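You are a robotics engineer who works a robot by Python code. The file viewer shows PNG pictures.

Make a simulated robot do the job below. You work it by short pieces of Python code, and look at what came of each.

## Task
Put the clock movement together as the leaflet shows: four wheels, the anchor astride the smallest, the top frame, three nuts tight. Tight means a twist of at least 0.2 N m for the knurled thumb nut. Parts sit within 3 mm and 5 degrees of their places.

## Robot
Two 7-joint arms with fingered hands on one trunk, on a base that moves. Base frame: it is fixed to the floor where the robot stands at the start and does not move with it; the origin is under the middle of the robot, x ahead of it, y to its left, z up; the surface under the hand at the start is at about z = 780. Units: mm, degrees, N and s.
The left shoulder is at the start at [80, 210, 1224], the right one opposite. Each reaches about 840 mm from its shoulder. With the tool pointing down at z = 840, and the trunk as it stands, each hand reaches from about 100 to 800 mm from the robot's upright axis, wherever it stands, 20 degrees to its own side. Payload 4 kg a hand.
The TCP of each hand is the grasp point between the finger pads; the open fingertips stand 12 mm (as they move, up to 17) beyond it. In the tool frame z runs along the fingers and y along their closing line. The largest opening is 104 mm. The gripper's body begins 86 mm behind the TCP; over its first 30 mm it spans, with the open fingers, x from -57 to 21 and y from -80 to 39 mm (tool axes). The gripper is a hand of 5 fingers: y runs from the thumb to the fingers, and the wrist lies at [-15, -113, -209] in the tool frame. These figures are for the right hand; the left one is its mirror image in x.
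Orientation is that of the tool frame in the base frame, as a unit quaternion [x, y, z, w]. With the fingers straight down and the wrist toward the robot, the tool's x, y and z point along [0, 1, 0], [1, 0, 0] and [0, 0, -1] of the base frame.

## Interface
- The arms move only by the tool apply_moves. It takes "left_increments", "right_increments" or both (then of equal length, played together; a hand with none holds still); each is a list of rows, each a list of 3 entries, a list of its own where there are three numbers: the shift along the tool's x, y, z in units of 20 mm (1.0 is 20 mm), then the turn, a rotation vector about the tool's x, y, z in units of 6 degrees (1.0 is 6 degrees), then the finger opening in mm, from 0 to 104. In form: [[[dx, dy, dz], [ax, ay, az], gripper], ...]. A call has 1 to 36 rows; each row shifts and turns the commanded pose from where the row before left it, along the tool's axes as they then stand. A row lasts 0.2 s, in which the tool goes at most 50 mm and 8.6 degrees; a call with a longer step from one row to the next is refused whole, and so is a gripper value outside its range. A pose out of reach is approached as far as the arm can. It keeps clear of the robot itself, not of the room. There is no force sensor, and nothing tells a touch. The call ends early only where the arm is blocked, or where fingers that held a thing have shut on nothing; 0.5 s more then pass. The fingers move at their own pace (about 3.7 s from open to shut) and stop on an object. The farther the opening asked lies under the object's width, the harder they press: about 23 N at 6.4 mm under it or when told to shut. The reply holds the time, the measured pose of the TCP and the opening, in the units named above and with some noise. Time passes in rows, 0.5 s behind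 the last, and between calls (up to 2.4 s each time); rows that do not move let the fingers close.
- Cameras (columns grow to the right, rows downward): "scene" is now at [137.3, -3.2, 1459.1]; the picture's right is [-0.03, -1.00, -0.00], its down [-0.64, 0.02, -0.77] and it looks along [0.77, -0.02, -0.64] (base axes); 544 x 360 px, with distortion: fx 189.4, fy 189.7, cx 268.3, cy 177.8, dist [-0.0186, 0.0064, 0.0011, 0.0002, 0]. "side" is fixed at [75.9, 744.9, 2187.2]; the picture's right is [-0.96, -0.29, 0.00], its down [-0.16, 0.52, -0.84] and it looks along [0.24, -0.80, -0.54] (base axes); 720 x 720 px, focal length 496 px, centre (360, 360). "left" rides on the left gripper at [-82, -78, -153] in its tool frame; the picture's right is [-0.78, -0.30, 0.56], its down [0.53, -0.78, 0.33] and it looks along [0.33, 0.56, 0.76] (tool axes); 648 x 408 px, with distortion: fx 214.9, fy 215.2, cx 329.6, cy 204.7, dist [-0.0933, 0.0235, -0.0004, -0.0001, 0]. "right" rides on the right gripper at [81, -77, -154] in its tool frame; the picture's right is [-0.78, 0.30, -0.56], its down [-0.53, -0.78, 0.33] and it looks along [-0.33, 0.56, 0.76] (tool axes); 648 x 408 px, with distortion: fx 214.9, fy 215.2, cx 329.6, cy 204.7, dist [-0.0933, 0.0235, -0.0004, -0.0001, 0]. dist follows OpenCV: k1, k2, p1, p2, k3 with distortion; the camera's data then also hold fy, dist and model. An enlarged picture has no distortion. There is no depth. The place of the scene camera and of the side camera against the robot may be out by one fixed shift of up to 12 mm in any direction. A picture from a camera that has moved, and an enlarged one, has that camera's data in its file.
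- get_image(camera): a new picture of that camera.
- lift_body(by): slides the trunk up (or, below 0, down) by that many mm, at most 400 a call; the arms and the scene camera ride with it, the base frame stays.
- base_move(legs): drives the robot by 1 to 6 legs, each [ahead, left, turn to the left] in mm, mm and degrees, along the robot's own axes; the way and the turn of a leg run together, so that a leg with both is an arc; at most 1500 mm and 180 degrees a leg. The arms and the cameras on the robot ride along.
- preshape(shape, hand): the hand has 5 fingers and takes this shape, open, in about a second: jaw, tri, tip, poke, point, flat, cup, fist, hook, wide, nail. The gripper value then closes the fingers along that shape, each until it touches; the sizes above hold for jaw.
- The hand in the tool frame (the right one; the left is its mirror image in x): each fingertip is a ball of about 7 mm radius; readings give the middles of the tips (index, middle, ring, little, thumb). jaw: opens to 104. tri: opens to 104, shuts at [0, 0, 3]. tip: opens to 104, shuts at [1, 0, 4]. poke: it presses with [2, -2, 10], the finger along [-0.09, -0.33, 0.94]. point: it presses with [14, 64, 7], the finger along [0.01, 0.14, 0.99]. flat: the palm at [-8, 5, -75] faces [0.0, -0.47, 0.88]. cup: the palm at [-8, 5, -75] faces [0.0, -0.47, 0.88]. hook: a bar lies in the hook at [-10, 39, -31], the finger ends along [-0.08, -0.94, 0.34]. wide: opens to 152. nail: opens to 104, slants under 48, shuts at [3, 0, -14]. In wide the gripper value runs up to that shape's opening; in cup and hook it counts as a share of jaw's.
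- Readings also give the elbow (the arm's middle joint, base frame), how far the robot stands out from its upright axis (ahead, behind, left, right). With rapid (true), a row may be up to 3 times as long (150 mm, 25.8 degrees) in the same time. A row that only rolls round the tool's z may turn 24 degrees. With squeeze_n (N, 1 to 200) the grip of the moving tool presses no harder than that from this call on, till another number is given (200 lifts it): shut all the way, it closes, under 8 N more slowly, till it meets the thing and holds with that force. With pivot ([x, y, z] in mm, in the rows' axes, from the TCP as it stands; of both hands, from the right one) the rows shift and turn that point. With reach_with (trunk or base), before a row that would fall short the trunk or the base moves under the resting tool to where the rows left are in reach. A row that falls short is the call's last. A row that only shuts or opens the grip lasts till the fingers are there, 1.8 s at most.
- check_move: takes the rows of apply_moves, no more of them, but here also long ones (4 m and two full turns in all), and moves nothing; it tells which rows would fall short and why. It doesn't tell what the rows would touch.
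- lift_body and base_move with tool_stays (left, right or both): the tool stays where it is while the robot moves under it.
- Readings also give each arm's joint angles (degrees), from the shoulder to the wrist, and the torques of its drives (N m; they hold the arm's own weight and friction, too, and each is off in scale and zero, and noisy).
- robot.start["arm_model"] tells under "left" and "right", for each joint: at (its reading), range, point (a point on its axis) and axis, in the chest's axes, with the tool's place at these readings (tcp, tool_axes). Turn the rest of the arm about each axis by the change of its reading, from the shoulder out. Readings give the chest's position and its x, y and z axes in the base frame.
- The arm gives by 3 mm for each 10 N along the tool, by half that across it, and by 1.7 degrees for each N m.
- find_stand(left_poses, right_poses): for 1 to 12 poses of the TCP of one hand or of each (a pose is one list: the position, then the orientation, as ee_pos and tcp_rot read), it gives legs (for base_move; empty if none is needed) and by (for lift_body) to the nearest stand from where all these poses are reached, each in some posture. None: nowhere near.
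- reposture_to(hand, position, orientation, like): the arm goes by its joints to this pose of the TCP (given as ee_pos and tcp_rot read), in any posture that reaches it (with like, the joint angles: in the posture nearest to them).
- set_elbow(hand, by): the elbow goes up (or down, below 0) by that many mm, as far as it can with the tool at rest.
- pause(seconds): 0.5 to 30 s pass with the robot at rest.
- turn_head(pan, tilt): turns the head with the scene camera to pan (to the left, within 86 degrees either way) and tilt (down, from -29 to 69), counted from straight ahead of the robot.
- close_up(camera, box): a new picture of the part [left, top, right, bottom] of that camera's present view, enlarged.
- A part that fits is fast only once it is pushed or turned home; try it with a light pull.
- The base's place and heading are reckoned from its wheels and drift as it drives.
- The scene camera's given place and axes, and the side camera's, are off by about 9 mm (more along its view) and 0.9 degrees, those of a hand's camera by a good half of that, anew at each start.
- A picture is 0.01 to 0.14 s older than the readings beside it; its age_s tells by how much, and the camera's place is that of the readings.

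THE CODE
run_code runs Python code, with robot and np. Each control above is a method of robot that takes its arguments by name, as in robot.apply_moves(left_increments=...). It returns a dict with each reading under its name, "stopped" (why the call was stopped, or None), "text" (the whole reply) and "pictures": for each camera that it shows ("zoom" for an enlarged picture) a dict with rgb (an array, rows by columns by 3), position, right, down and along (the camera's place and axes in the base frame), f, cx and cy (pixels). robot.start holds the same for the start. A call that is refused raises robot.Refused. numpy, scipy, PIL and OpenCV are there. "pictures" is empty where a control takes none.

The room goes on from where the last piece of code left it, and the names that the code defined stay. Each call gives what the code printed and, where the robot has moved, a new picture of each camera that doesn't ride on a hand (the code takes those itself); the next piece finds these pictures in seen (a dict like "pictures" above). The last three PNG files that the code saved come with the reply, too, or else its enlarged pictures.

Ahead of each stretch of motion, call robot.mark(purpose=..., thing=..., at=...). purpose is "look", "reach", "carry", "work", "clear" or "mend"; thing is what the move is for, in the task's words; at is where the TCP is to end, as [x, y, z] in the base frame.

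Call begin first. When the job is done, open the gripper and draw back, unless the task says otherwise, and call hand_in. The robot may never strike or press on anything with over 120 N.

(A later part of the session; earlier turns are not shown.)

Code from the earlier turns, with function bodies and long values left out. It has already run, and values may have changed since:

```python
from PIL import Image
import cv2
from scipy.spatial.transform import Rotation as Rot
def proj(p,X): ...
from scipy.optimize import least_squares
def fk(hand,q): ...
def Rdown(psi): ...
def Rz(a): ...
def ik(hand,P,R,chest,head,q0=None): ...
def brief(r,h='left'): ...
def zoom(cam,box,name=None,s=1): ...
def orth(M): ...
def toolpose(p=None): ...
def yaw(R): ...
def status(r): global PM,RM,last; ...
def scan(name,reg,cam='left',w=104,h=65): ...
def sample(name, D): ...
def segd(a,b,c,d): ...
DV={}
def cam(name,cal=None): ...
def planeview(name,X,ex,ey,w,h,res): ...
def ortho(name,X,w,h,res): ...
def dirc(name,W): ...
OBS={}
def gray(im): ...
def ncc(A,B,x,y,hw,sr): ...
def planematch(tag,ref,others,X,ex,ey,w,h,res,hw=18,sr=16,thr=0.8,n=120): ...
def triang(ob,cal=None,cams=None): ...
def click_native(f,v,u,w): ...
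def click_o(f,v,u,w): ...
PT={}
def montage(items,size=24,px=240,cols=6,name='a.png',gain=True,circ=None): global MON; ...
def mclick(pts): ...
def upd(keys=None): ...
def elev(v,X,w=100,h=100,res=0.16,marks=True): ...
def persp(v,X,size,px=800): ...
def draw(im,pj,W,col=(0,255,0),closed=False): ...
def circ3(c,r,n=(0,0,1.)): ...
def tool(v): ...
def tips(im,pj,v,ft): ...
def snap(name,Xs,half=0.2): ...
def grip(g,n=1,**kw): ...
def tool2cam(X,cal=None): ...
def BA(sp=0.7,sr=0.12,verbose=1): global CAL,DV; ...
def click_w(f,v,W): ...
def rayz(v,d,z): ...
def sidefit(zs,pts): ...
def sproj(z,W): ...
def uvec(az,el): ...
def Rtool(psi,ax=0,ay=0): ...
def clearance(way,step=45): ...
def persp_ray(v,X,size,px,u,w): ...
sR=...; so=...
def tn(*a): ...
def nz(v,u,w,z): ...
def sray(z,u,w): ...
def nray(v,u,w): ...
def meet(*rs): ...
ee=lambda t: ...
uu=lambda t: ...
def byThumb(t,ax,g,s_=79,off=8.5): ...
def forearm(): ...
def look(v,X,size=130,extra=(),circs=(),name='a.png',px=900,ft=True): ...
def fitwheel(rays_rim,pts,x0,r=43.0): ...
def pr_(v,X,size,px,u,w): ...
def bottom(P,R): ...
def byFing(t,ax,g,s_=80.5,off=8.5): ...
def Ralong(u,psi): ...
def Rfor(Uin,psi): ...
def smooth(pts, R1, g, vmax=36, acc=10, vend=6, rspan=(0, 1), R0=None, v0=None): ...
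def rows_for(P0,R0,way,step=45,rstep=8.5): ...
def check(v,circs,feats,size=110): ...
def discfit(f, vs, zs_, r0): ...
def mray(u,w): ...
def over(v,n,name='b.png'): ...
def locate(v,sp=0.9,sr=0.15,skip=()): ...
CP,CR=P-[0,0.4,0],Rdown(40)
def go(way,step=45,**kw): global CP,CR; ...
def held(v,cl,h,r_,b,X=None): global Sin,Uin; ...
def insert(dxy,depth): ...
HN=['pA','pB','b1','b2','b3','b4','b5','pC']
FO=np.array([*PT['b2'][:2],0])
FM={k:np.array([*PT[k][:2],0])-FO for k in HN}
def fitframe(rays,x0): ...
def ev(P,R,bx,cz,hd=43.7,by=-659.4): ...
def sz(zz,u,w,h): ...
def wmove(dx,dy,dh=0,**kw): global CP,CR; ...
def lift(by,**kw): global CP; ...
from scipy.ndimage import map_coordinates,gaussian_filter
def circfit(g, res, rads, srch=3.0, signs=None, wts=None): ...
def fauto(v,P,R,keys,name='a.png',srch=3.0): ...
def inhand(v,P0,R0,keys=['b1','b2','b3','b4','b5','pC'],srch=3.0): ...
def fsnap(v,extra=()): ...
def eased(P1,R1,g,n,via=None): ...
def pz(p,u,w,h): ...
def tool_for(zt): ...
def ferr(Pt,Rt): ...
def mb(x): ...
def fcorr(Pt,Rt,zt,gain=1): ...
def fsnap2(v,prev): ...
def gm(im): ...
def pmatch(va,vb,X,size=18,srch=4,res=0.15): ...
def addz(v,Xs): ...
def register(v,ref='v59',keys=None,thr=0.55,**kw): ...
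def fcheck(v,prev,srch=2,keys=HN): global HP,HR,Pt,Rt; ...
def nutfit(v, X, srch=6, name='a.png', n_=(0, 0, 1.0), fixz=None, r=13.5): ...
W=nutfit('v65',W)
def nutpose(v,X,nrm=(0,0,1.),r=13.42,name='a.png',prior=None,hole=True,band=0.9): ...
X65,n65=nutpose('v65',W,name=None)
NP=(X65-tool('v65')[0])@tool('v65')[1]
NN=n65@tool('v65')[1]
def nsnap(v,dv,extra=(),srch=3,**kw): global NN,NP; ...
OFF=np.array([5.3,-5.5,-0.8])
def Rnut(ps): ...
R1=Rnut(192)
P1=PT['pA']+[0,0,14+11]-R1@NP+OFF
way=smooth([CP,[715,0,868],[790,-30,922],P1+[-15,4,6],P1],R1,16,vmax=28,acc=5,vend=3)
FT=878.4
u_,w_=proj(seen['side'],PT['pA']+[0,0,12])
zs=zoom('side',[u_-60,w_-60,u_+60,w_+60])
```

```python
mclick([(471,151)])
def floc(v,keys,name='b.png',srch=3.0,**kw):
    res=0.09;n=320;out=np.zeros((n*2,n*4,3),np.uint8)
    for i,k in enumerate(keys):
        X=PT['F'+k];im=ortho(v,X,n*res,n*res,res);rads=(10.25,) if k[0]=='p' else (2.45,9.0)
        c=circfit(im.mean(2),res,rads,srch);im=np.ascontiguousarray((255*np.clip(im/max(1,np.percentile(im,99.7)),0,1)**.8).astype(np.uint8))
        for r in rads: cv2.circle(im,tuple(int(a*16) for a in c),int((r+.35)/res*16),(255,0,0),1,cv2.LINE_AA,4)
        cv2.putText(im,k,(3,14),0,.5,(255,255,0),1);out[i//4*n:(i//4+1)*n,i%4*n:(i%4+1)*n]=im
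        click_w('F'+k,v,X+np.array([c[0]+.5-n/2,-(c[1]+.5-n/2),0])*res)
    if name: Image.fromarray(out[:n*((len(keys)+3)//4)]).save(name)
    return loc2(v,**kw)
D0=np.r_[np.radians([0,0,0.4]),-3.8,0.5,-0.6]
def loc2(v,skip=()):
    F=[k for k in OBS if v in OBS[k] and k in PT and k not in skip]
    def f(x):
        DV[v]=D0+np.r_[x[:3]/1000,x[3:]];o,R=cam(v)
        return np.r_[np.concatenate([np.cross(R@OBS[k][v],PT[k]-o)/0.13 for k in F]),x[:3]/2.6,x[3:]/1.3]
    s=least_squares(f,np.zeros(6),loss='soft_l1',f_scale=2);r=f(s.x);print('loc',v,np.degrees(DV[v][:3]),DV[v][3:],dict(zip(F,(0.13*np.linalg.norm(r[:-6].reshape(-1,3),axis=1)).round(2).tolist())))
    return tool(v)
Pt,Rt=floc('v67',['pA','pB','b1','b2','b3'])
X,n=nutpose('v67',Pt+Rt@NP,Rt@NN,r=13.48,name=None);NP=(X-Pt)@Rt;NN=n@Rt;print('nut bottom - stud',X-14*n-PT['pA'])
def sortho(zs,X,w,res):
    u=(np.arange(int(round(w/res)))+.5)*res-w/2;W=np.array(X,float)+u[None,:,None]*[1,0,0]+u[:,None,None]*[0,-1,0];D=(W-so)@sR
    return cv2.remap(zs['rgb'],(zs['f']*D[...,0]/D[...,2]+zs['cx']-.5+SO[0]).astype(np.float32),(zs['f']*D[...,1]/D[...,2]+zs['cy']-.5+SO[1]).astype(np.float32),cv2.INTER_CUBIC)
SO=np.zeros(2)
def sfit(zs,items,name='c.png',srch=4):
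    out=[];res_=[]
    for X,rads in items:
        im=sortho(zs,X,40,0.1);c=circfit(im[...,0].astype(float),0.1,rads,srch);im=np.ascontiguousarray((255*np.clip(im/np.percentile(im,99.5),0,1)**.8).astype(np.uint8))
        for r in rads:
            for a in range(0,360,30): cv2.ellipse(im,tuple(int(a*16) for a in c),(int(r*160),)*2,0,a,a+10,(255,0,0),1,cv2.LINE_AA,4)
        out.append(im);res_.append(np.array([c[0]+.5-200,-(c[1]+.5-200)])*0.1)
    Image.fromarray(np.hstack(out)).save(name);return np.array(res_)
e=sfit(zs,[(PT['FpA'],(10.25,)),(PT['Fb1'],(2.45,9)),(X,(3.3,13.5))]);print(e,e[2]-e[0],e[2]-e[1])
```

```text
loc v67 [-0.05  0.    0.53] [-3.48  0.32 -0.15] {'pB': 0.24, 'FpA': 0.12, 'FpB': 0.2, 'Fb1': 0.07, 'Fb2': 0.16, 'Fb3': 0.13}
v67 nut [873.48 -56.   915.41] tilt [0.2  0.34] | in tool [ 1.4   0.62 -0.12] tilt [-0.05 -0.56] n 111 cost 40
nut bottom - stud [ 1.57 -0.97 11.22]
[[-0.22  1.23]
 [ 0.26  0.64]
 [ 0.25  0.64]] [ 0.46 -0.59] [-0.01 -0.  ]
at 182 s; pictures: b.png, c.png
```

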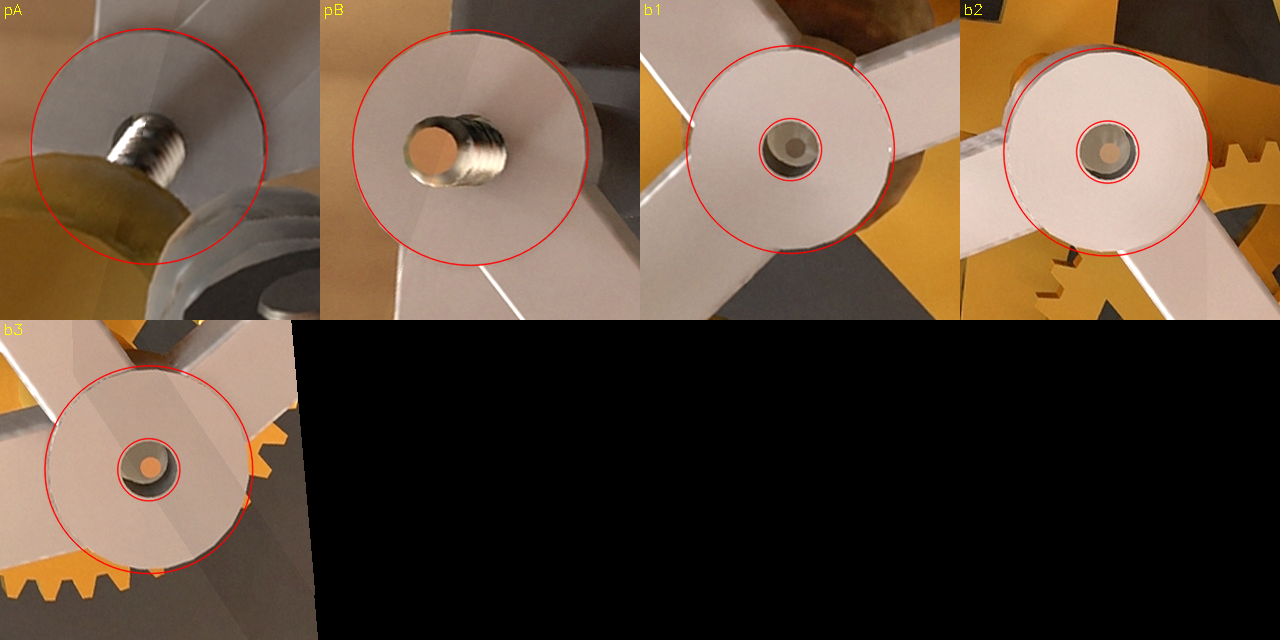

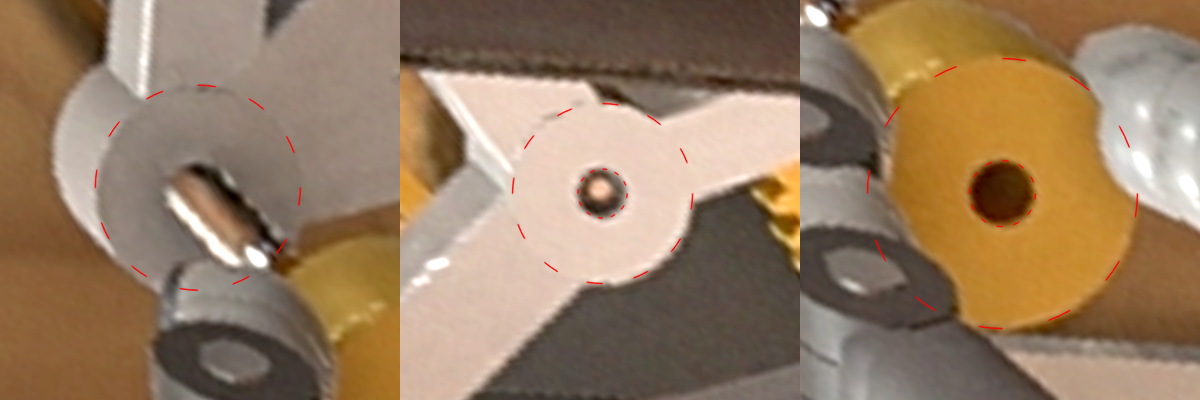

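```python
nutpose.__defaults__=((0,0,1.),13.48,'a.png',None,True,0.9)
P0=CP+[-1.57,0.97,0]
go([(CP+[-0.8,0.5,-2],CR,16),(P0-[0,0,5.5],CR,16),(P0-[0,0,8.5],CR,16),(P0-[0,0,10.5],CR,16),(P0-[0,0,12.5],CR,16),(P0-[0,0,14.5],CR,16)])
def ncheck(v,p,keys,side=False):
    global NP,NN,Pt,Rt
    snap(v,[PM,PT[p]+[4,0,0]]+[PT['F'+k]+[4,0,0] for k in keys]);DV[v]=D0.copy();Pt,Rt=floc(v,keys)
    W=nutfit(v,Pt+Rt@NP,srch=4);X,n=nutpose(v,W,Rt@NN);NP=(X-Pt)@Rt;NN=n@Rt;print('nut bottom - stud tip',X-14*n-PT[p],'tool-CP',Pt-CP)
    o=cam(v)[0];d=(X-o);t=((PT[p]-o)[:2]@d[:2])/(d[:2]@d[:2]);Y=o+t*d;print('on axis: top z %.2f lateral %.2f'%(Y[2],np.linalg.norm((Y-PT[p])[:2])))
    return X,n
X,n=ncheck('v68','pA',['pB','b1','b2','b3'])
```

```text
t 183.4 stop None | cam-tcp [874.64 -53.6  900.03] yaw -167.99 z-tilt [-0.71 -0.46] | read [874.4, -51.1, 899.6] open 19.5 
   q [16.9, 43.1, 5.7, 21.5, -32.4, -90.7, 135.7] tq [0.24, 12.11, -1.19, 3.8, -0.69, -0.46, 0.04] elbow [861.9, -292.6, 1221.4] chest [854.3, -660.1, 1453.6]
   cmd [875.85 -58.6  899.05] err [-1.21  5.    0.98]
loc v68 [-0.02 -0.02  0.37] [-3.62  0.4   0.17] {'FpB': 0.06, 'Fb1': 0.1, 'Fb2': 0.2, 'Fb3': 0.08}
nut [871.66 -54.85 900.35] in tool [ 1.16  0.31 -0.13]
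v68 nut [871.46 -55.13 899.84] tilt [0.21 1.87] | in tool [1.39 0.56 0.39] tilt [ 1.46 -0.17] n 102 cost 33
nut bottom - stud tip [-0.46 -0.48 -4.34] tool-CP [-4.14  4.95  1.16]
on axis: top z 900.18 lateral 0.33
at 183 s; pictures: scene, side, b.png, a.png
```

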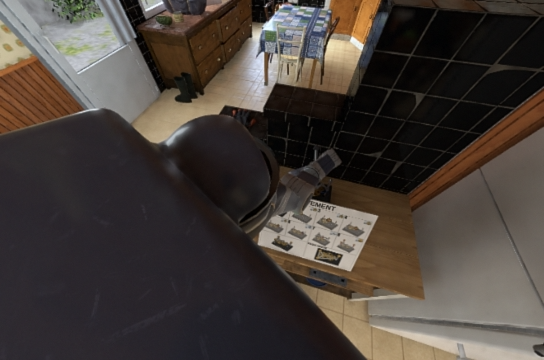

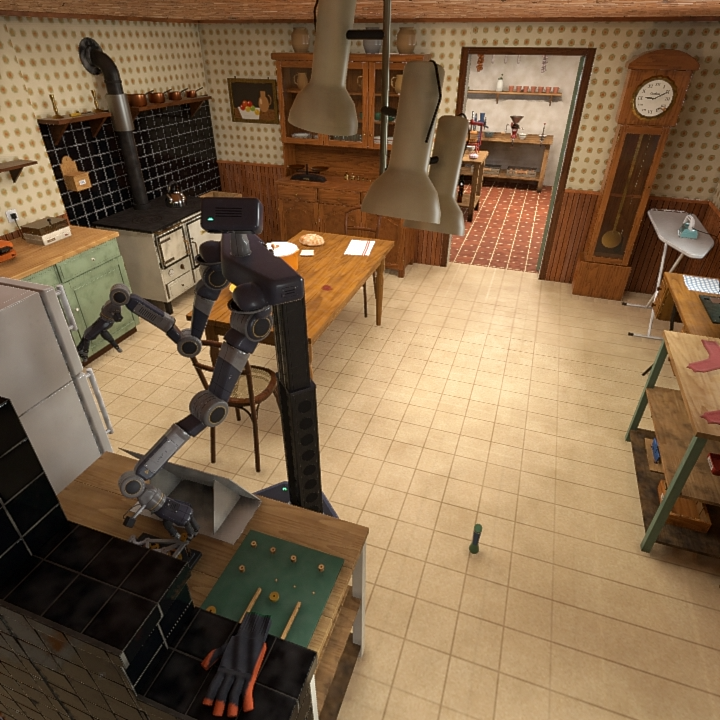

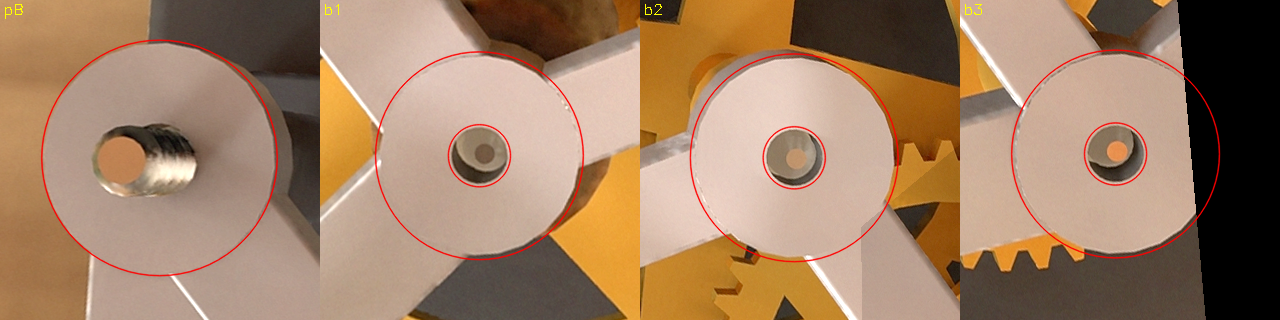

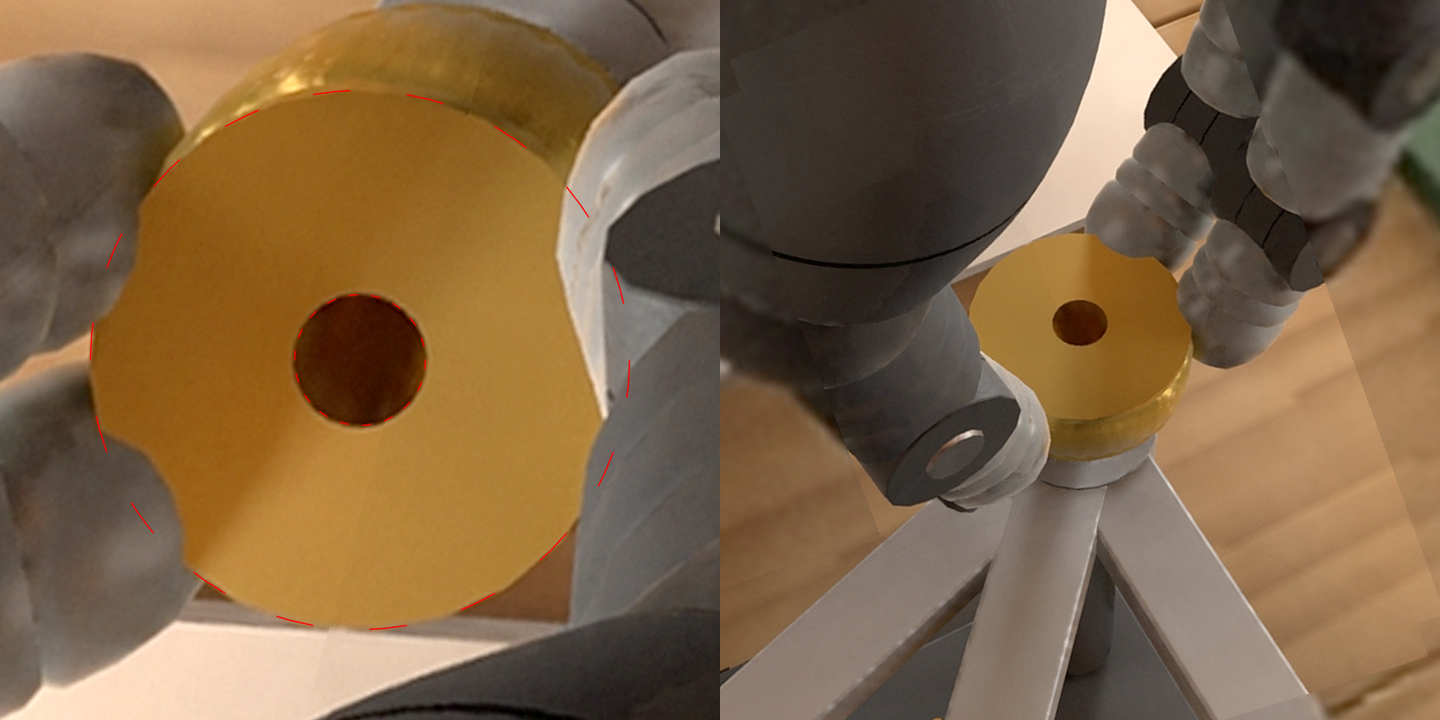

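```python
go(eased(CP+[0.2,0,-5],CR,16,4))
X,n=ncheck('v69','pA',['pB','b1','b2'])
```

```text
t 184.6 stop None | cam-tcp [875.13 -53.7  895.29] yaw -168.07 z-tilt [-0.78 -0.46] | read [874.6, -51.1, 894.7] open 19.4 
   q [17.0, 43.8, 5.6, 19.2, -32.4, -89.3, 136.5] tq [0.18, 11.41, -1.07, 3.66, -0.74, -0.63, 0.01] elbow [864.0, -289.4, 1223.6] chest [854.5, -660.1, 1453.6]
   cmd [876.05 -58.6  894.05] err [-0.92  4.9   1.25]
loc v69 [-0.02 -0.01  0.47] [-3.7   0.45  0.05] {'FpB': 0.07, 'Fb1': 0.14, 'Fb2': 0.13}
nut [872.06 -55.65 894.99] in tool [1.77 0.6  0.39]
v69 nut [872.14 -55.54 895.17] tilt [0.19 0.02] | in tool [1.68 0.49 0.21] tilt [-0.33 -0.66] n 111 cost 34
nut bottom - stud tip [ 0.24 -0.43 -9.01] tool-CP [-3.78  4.81  1.31]
on axis: top z 895.46 lateral 0.47
at 185 s; pictures: scene, side, b.png, a.png
```

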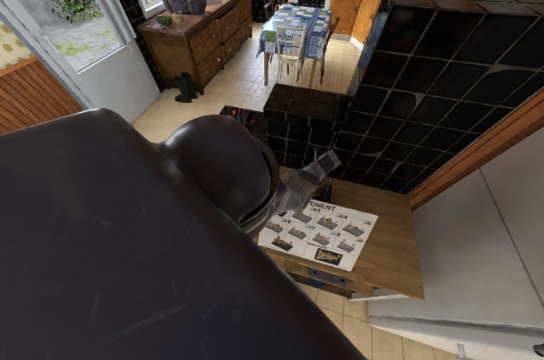

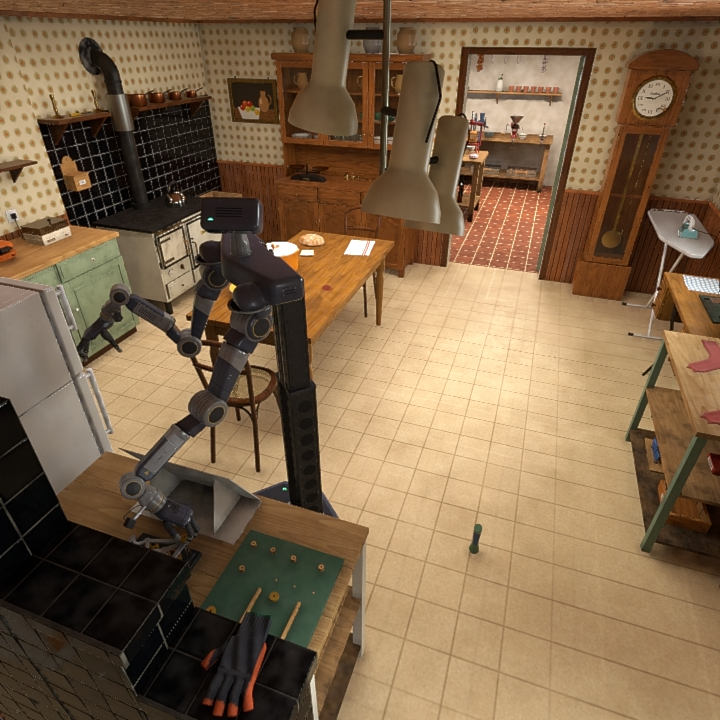

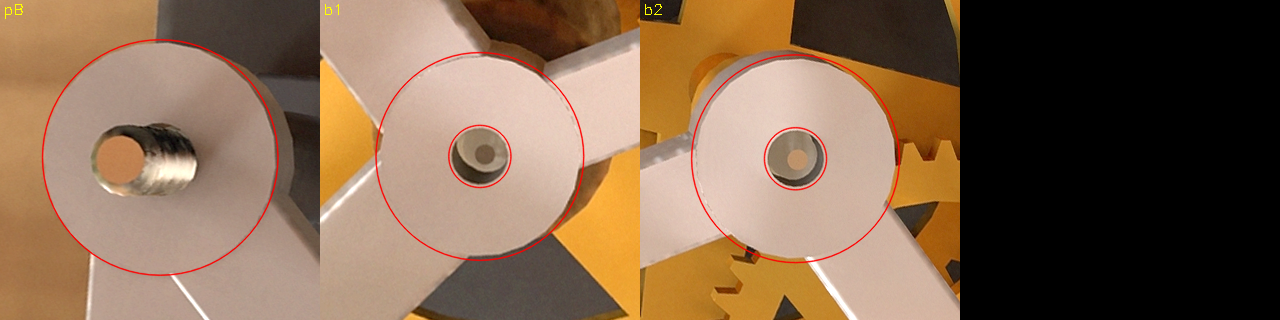

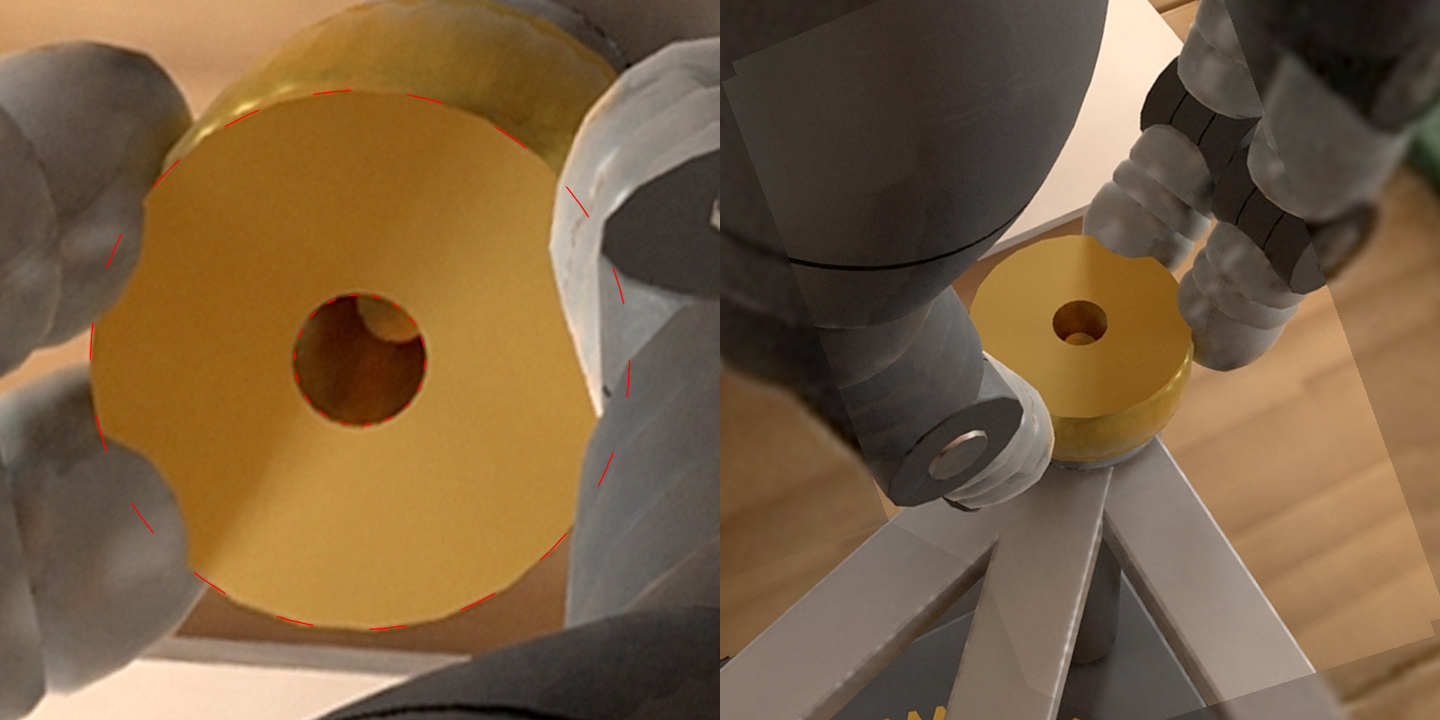

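```python
go(eased(CP+[0,0,-2.2],CR,16,2))
X,n=ncheck('v70','pA',['pB','b1','b2'])
```

```text
t 185.5 stop None | cam-tcp [875.71 -54.3  893.48] yaw -168.11 z-tilt [-0.8  -0.32] | read [875.0, -51.2, 893.0] open 20.5 
   q [17.0, 44.1, 5.6, 18.5, -32.5, -88.9, 136.9] tq [-0.3, 9.13, -0.83, 3.19, -0.06, -0.42, -0.08] elbow [863.2, -286.2, 1223.1] chest [854.3, -660.4, 1453.7]
   cmd [876.05 -58.6  891.85] err [-0.34  4.31  1.63]
loc v70 [-0.01  0.01  0.49] [-4.08  0.95  0.7 ] {'FpB': 0.05, 'Fb1': 0.13, 'Fb2': 0.14}
nut [871.7  -56.18 894.01] in tool [2.09 1.2  0.22]
v70 nut [872.17 -55.48 895.18] tilt [ 0.48 -0.12] | in tool [ 1.51  0.61 -0.96] tilt [-0.37 -0.42] n 113 cost 35
nut bottom - stud tip [ 0.19 -0.34 -9.01] tool-CP [-3.62  4.73  2.35]
on axis: top z 895.38 lateral 0.46
at 185 s; pictures: scene, side, b.png, a.png
```

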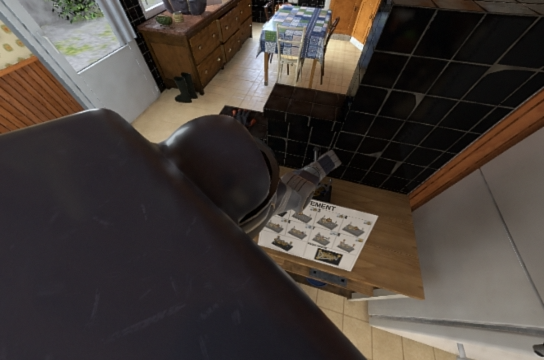

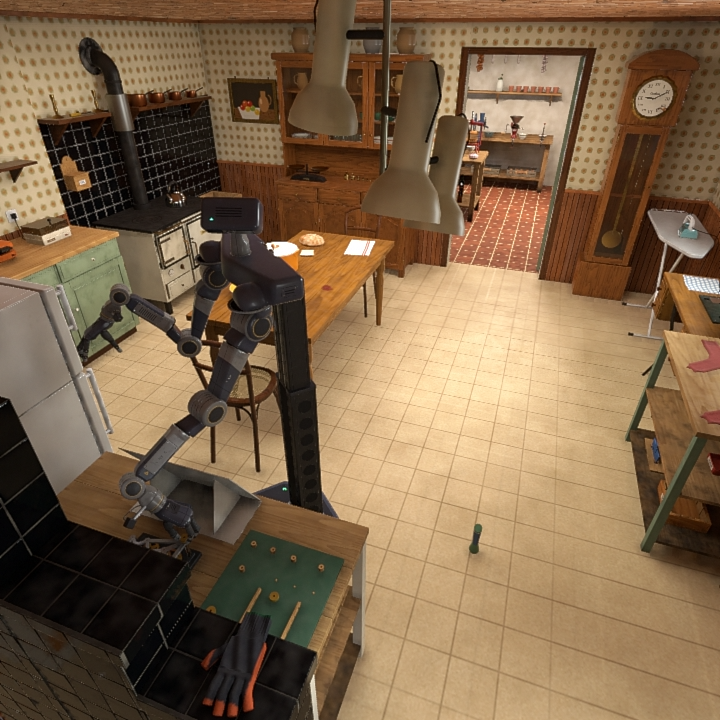

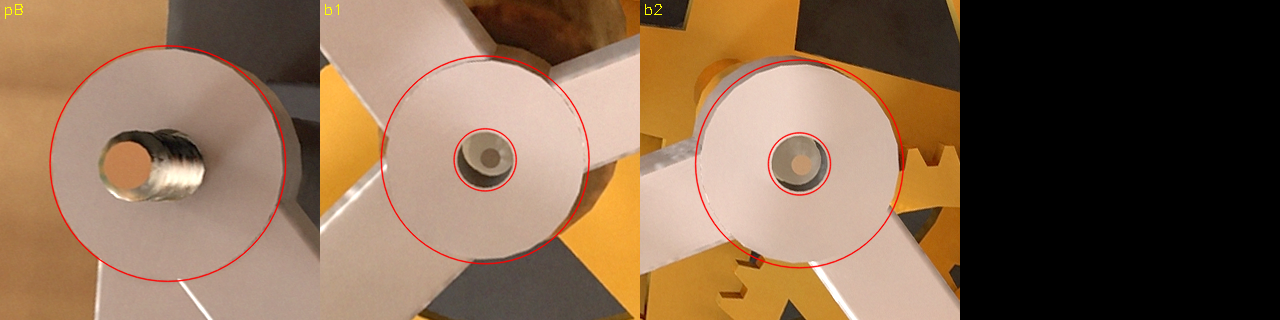

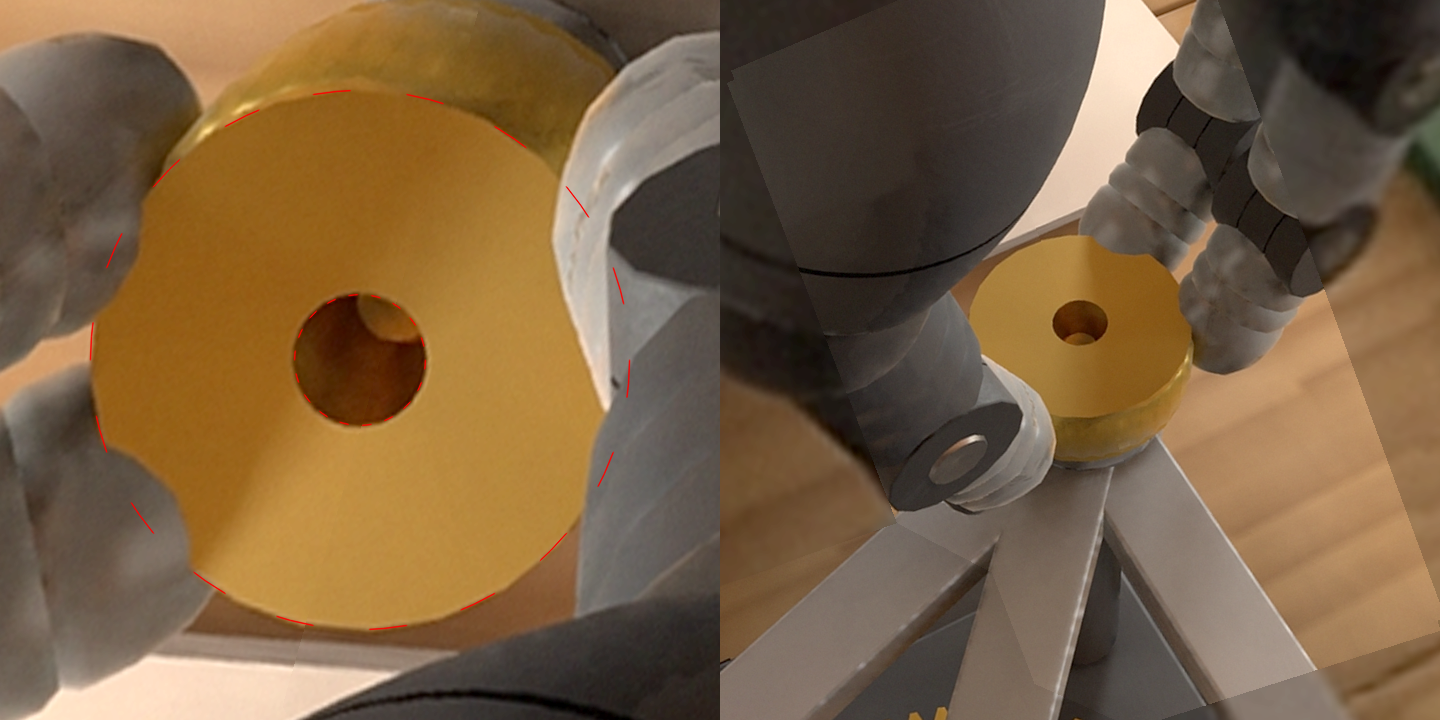

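```python
robot.mark(purpose='work',thing='first nut',at=(PT['pA']+[0,0,2]).tolist())
def turnway(dps,g,dP=(0,0,0),c=None,step=8.4,n=None):
    c=CP+CR@NP if c is None else c;n=n or int(np.ceil(abs(dps)/step))+1;w=np.r_[0.5,np.ones(n-2),0.5];s=np.cumsum(w)/w.sum()
    return [(c+Rz(dps*t)@(CP-c)+np.array(dP)*t,Rz(dps*t)@CR,g) for t in s]
CA=(CP.copy(),CR.copy())
way=turnway(-105,16,[1.0,-1.0,0]);print(clearance(way));go(way);print(forearm())
X,n=ncheck('v71','pA',['pB','b1','b2','b3','b4'])
```

```text
14 rows; min forearm 62 min cam 61 max ik err 0 min elbow angle 23
[(115, 239, 0, 23), (104, 230, 0, 31), (94, 218, 0, 37), (86, 206, 0, 43), (80, 191, 0, 48), (75, 176, 0, 53), (71, 160, 0, 57), (68, 144, 0, 61), (65, 127, 0, 64), (64, 111, 0, 67), (62, 96, 0, 69), (62, 81, 0, 71), (62, 67, 0, 72), (62, 61, 0, 72)]
t 188.7 stop None | cam-tcp [877.73 -55.54 894.01] yaw 86.72 z-tilt [-0.36  0.64] | read [878.5, -54.0, 893.3] open 20.6 
   q [32.1, 4.2, -3.2, 72.5, -13.5, -40.7, 21.8] tq [0.25, 4.69, -0.59, 4.27, -0.13, 0.33, -0.04] elbow [764.3, -451.5, 1151.7] chest [853.4, -661.4, 1453.3]
   cmd [878.26 -61.89 891.85] err [-0.53  6.35  2.16]
66
loc v71 [-0.02 -0.16  0.49] [-3.9  -0.21  0.6 ] {'FpB': 0.1, 'Fb1': 0.09, 'Fb2': 0.2, 'Fb3': 0.06, 'Fb4': 0.03}
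nut [872.16 -55.45 895.34] in tool [ 1.43  0.97 -0.96]
v71 nut [872.03 -55.29 895.04] tilt [-0.25  0.02] | in tool [ 1.57  1.12 -0.66] tilt [-0.48 -0.61] n 111 cost 31
nut bottom - stud tip [ 0.22 -0.18 -9.15] tool-CP [-4.72  5.41  2.51]
on axis: top z 894.70 lateral 0.00
at 189 s; pictures: scene, side, b.png, a.png
```

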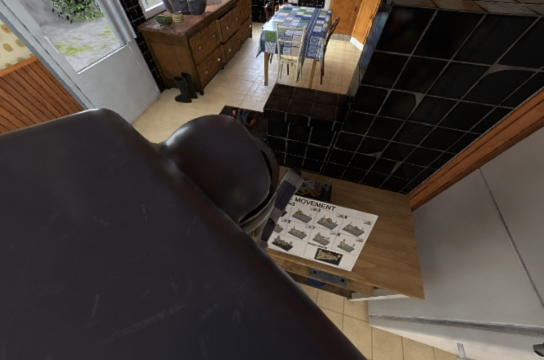

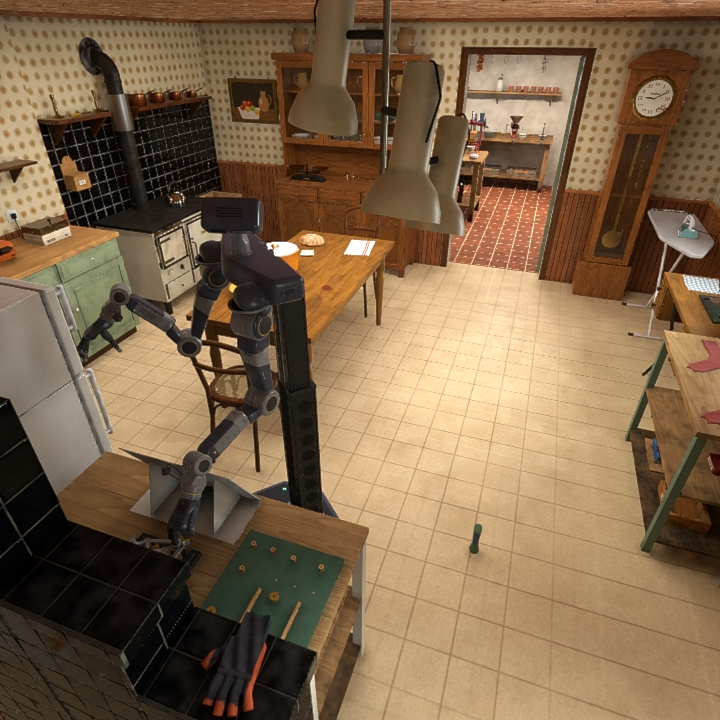

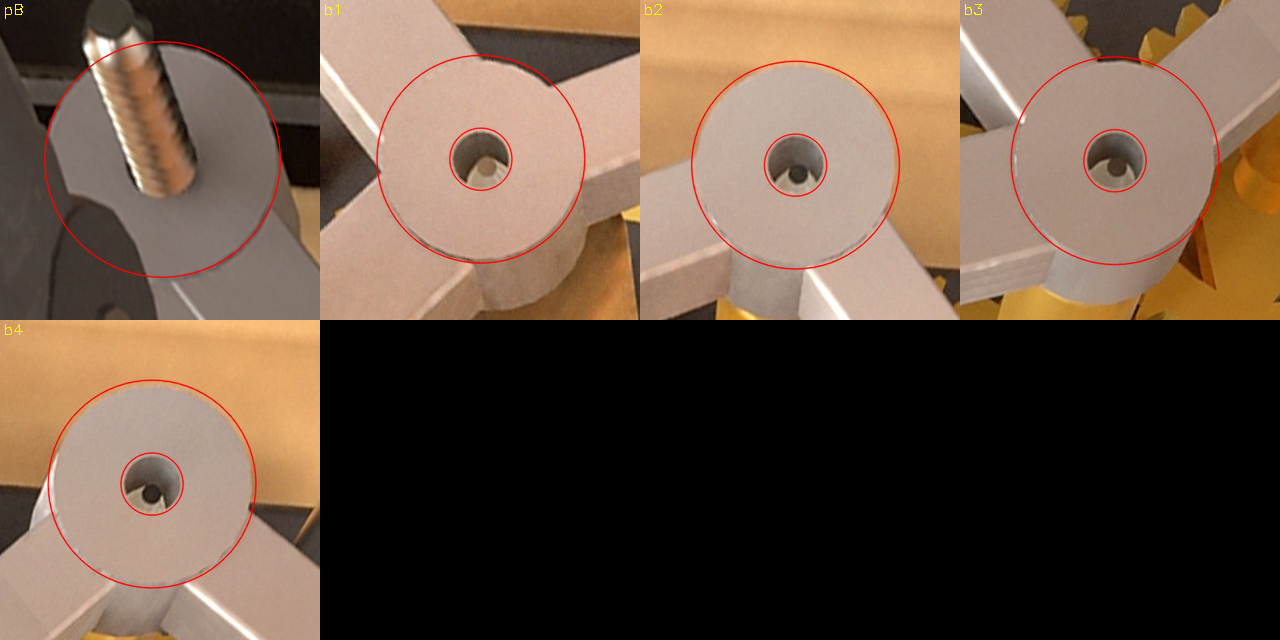

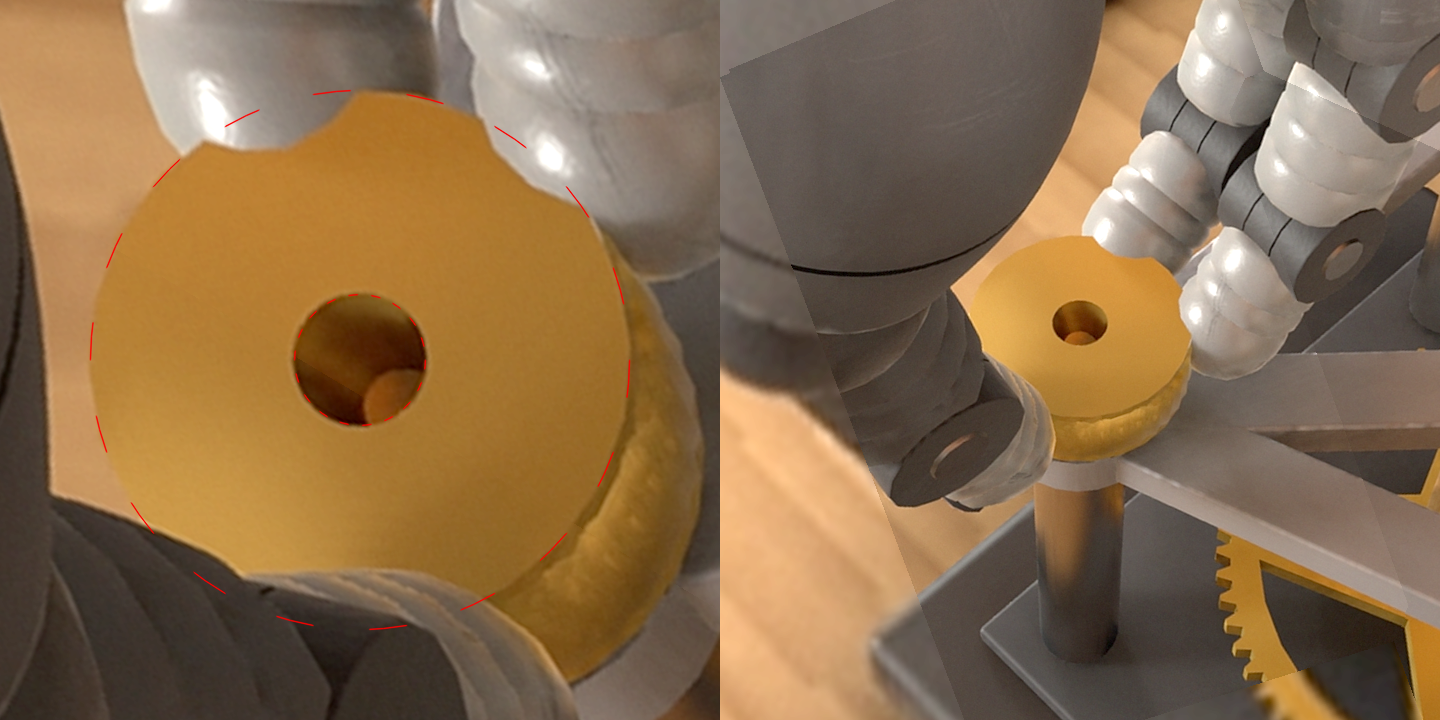

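```python
def depth(v,X,name=None):
    # depth of the stud's tip under the nut's top face, from its parallax in the hole
    res=0.025;n=400;im=ortho(v,X,n*res,n*res,res);g=gaussian_filter(np.log(im[...,0].astype(float)+10),4);gy,gx=np.gradient(g);o=cam(v)[0];u=(o-X)[:2]/(o-X)[2]
    t=np.linspace(0,2*np.pi,120,endpoint=False);best=(0,0,0);w=np.array([-u[1],u[0]])/np.linalg.norm(u)
    for d in np.arange(0.5,6.2,0.03):
        for l in np.arange(-.4,.41,0.05):
            c=u*d+w*l;x=c[0]+1.95*np.cos(t);y=c[1]+1.95*np.sin(t);m=x*x+y*y<2.85**2
            if m.sum()<12: continue
            P=[n/2-.5-y[m]/res,n/2-.5+x[m]/res];s=abs((map_coordinates(gx,P,order=1)*np.cos(t[m])-map_coordinates(gy,P,order=1)*np.sin(t[m])).sum())/np.sqrt(m.sum())
            if s>best[0]: best=(s,d,l)
    print(v,'stud depth %.2f lateral %.2f'%best[1:]);return best[1]
depth('v70',np.array([872.17,-55.48,895.18]));depth('v71',X)
CB=(CP.copy(),CR.copy())
TV=np.linalg.lstsq((Rdown(192)-Rdown(87))[:2,:2],(CB[0]-CA[0])[:2],rcond=None)[0];print('pivot',TV)
GO,GC=32,16
def prof(a,mx):
    n=int(np.ceil(abs(a)/mx))+1;w=np.r_[0.5,np.ones(n-2),0.5];return a*w/w.sum()
def strokes(n,ang,dz=0.3,fwd=None,gc=None,pre=None):
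    # open, wind back, close, turn clockwise; about the nut's axis
    global CP,CR
    gc=gc or GC;rows=[]
    for i in range(n):
        rows+=[[[0,0,0],[0,0,0],GO]]
        if pre is not None and i==0: rows+=[[(CR.T@pre[0]/20).tolist(),(np.degrees(Rot.from_matrix(CR.T@pre[1]).as_rotvec())/6).tolist(),GO]]
        rows+=[[[0,0,0],[0,0,float(-a/6)],GO] for a in prof(ang,15)]
        rows+=[[[0,0,dz/20],[0,0,0],GO-4],[[0,0,0],[0,0,0],gc]]
        rows+=[[[0,0,0],[0,0,float(a/6)],gc] for a in prof(fwd or ang,10.5)]+([[[0,0,0],[0,0,0],gc]] if i<n-1 else [])
        if len(rows)>18 or i==n-1:
            pv=np.r_[TV,0];r=robot.apply_moves(left_increments=rows[:-1] if i<n-1 else rows,pivot=pv.tolist());status(r)
            for d,a,g in rows:
                c=CP+CR@(pv+np.array(d)*20);CR=CR@Rot.from_rotvec(np.radians(np.array(a)*6)).as_matrix();CP=c-CR@pv
            rows=[];print('   cmd',CP,'%.1f'%yaw(CR),'forearm',forearm())
            if r['stopped']: print(r['text']);break
    return r
r=strokes(1,105,pre=(np.zeros(3),Rdown(87)),dz=0.2)
X,n=ncheck('v72','pA',['pB','b1','b2','b3']);depth('v72',X)
```

```text
v70 stud depth 4.73 lateral -0.00
v71 stud depth 4.52 lateral -0.05
pivot [2.4  0.67]
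t 195.2 stop None | cam-tcp [877.31 -57.36 893.11] yaw 86.91 z-tilt [0.   0.01] | read [877.4, -56.1, 892.0] open 21.2 
   q [33.6, 4.5, -4.6, 72.0, -12.8, -41.1, 21.8] tq [1.0, 5.22, 0.0, 5.33, -0.58, 0.61, -0.11] elbow [763.6, -452.6, 1153.2] chest [853.9, -661.3, 1453.6]
   cmd [878.26 -61.89 891.66] 87.0 forearm 66
loc v72 [-0.06 -0.2   0.47] [-3.34  0.94 -0.62] {'FpB': 0.16, 'Fb1': 0.1, 'Fb2': 0.18, 'Fb3': 0.04}
nut [871.09 -54.39 892.79] in tool [ 2.87  2.7  -0.67]
v72 nut [871.95 -55.34 894.6 ] tilt [-0.39 -0.01] | in tool [ 1.96  1.79 -2.47] tilt [-0.19  0.08] n 119 cost 34
nut bottom - stud tip [ 0.18 -0.23 -9.59] tool-CP [-4.43  4.67  0.47]
on axis: top z 894.28 lateral 0.09
v72 stud depth 4.25 lateral -0.00
at 195 s; pictures: scene, side, b.png, a.png
```

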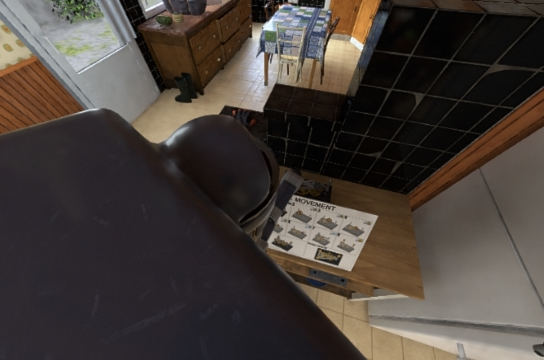

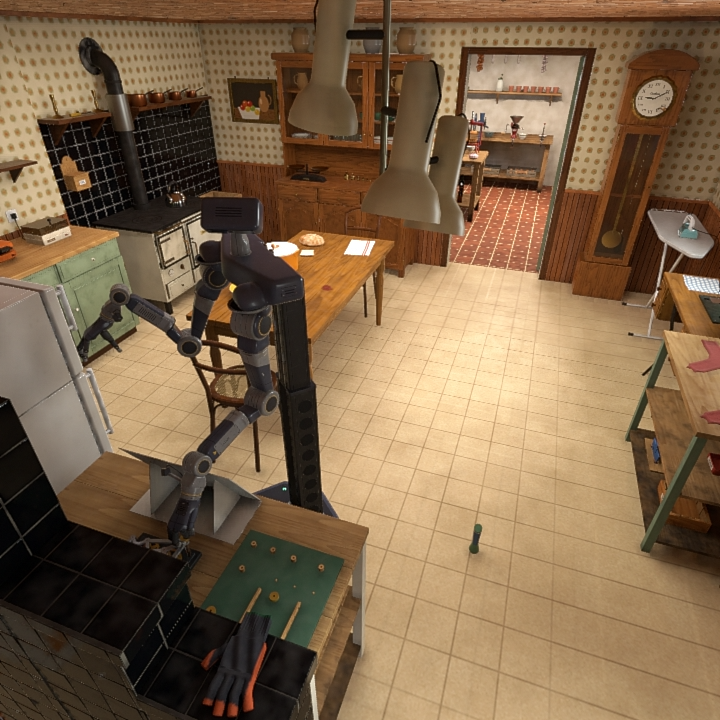

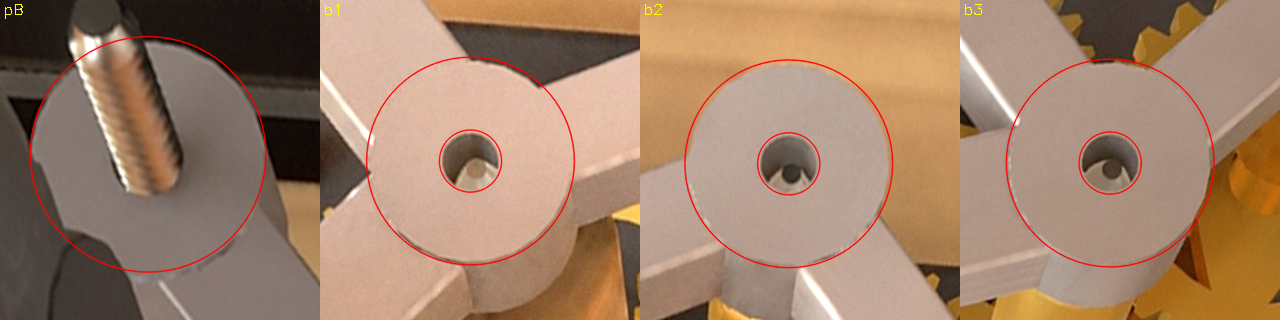

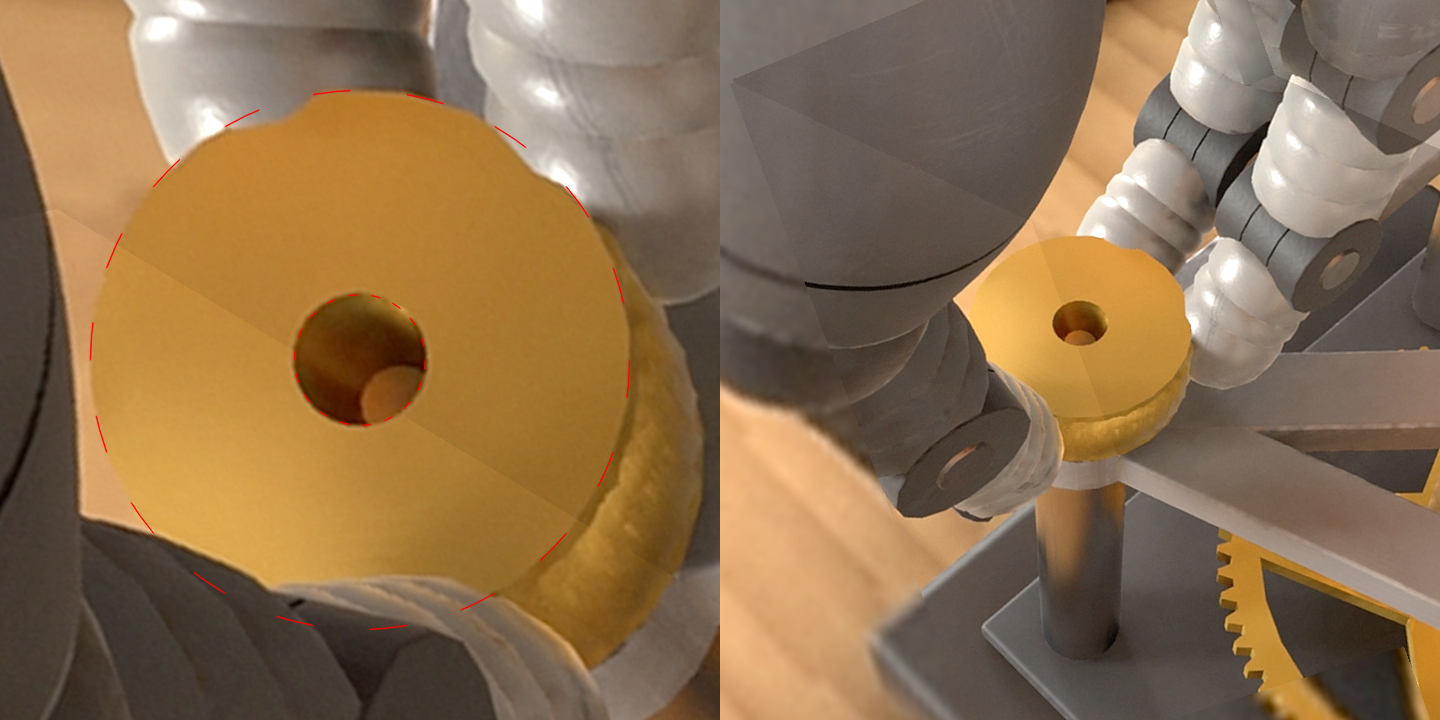

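```python
import io,contextlib
vn=72
def quick(p,keys):
    global vn,X
    vn+=1;v=f'v{vn}'
    with contextlib.redirect_stdout(io.StringIO()): X,n=ncheck(v,p,keys);d=depth(v,X)
    print(v,'depth %.2f'%d,'nut',X,'in tool',NP,'DV',np.degrees(DV[v][2]).round(2),DV[v][3:],'tq',last['left_joint torques'],'open',last['left_opening'],'forearm',forearm(),'t',last['clock']);return d
dprev=4.25
for i in range(6):
    with contextlib.redirect_stdout(io.StringIO()): r=strokes(1,105,dz=0.0 if i<2 else 0.28,pre=(np.array([-0.4,0.4,0]),CR) if i==0 else None)
    d=quick('pA',['pB','b1','b2','b3'])
    if r['stopped'] or dprev-d<0.15 or forearm()<58: print('halt',r['stopped']);break
    dprev=d
```

```text
v73 depth 3.89 nut [872.1  -55.39 894.57] in tool [ 2.26  1.83 -1.96] DV 0.4 [-2.87  0.05  0.95] tq [1.55, 5.86, 0.29, 5.29, -0.83, 0.44, -0.14] open 19.8 forearm 66 t 201.6
v74 depth 3.68 nut [871.98 -55.41 894.2 ] in tool [ 0.86  2.05 -1.97] DV 0.51 [-2.69  0.07 -0.2 ] tq [0.69, 6.22, -0.15, 5.72, -0.38, 0.96, -0.06] open 21.7 forearm 65 t 207.8
v75 depth 3.35 nut [872.   -55.26 893.76] in tool [ 1.81  1.4  -1.94] DV 0.46 [-3.93 -1.13  0.43] tq [0.46, 5.56, -0.19, 5.25, -0.69, 0.48, -0.13] open 20.9 forearm 65 t 214.3
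v76 depth 3.08 nut [872.09 -55.36 893.63] in tool [ 1.75  1.14 -1.97] DV 0.54 [-3.94 -0.89  0.51] tq [1.24, 4.91, 0.08, 5.22, -0.62, 0.52, -0.12] open 20.6 forearm 65 t 220.7
v77 depth 2.81 nut [872.15 -55.6  893.65] in tool [ 2.03  1.5  -2.32] DV 0.44 [-4.01  0.99 -0.36] tq [0.97, 5.36, -0.01, 5.32, -0.72, 0.69, -0.09] open 20.6 forearm 64 t 227.0
v78 depth 2.57 nut [872.08 -55.46 893.11] in tool [ 2.61  1.41 -1.54] DV 0.47 [-3.33 -0.25  0.63] tq [1.37, 5.29, 0.26, 5.21, -0.71, 0.61, -0.13] open 21.6 forearm 64 t 233.2
at 233 s; pictures: scene, side, b.png, a.png
```

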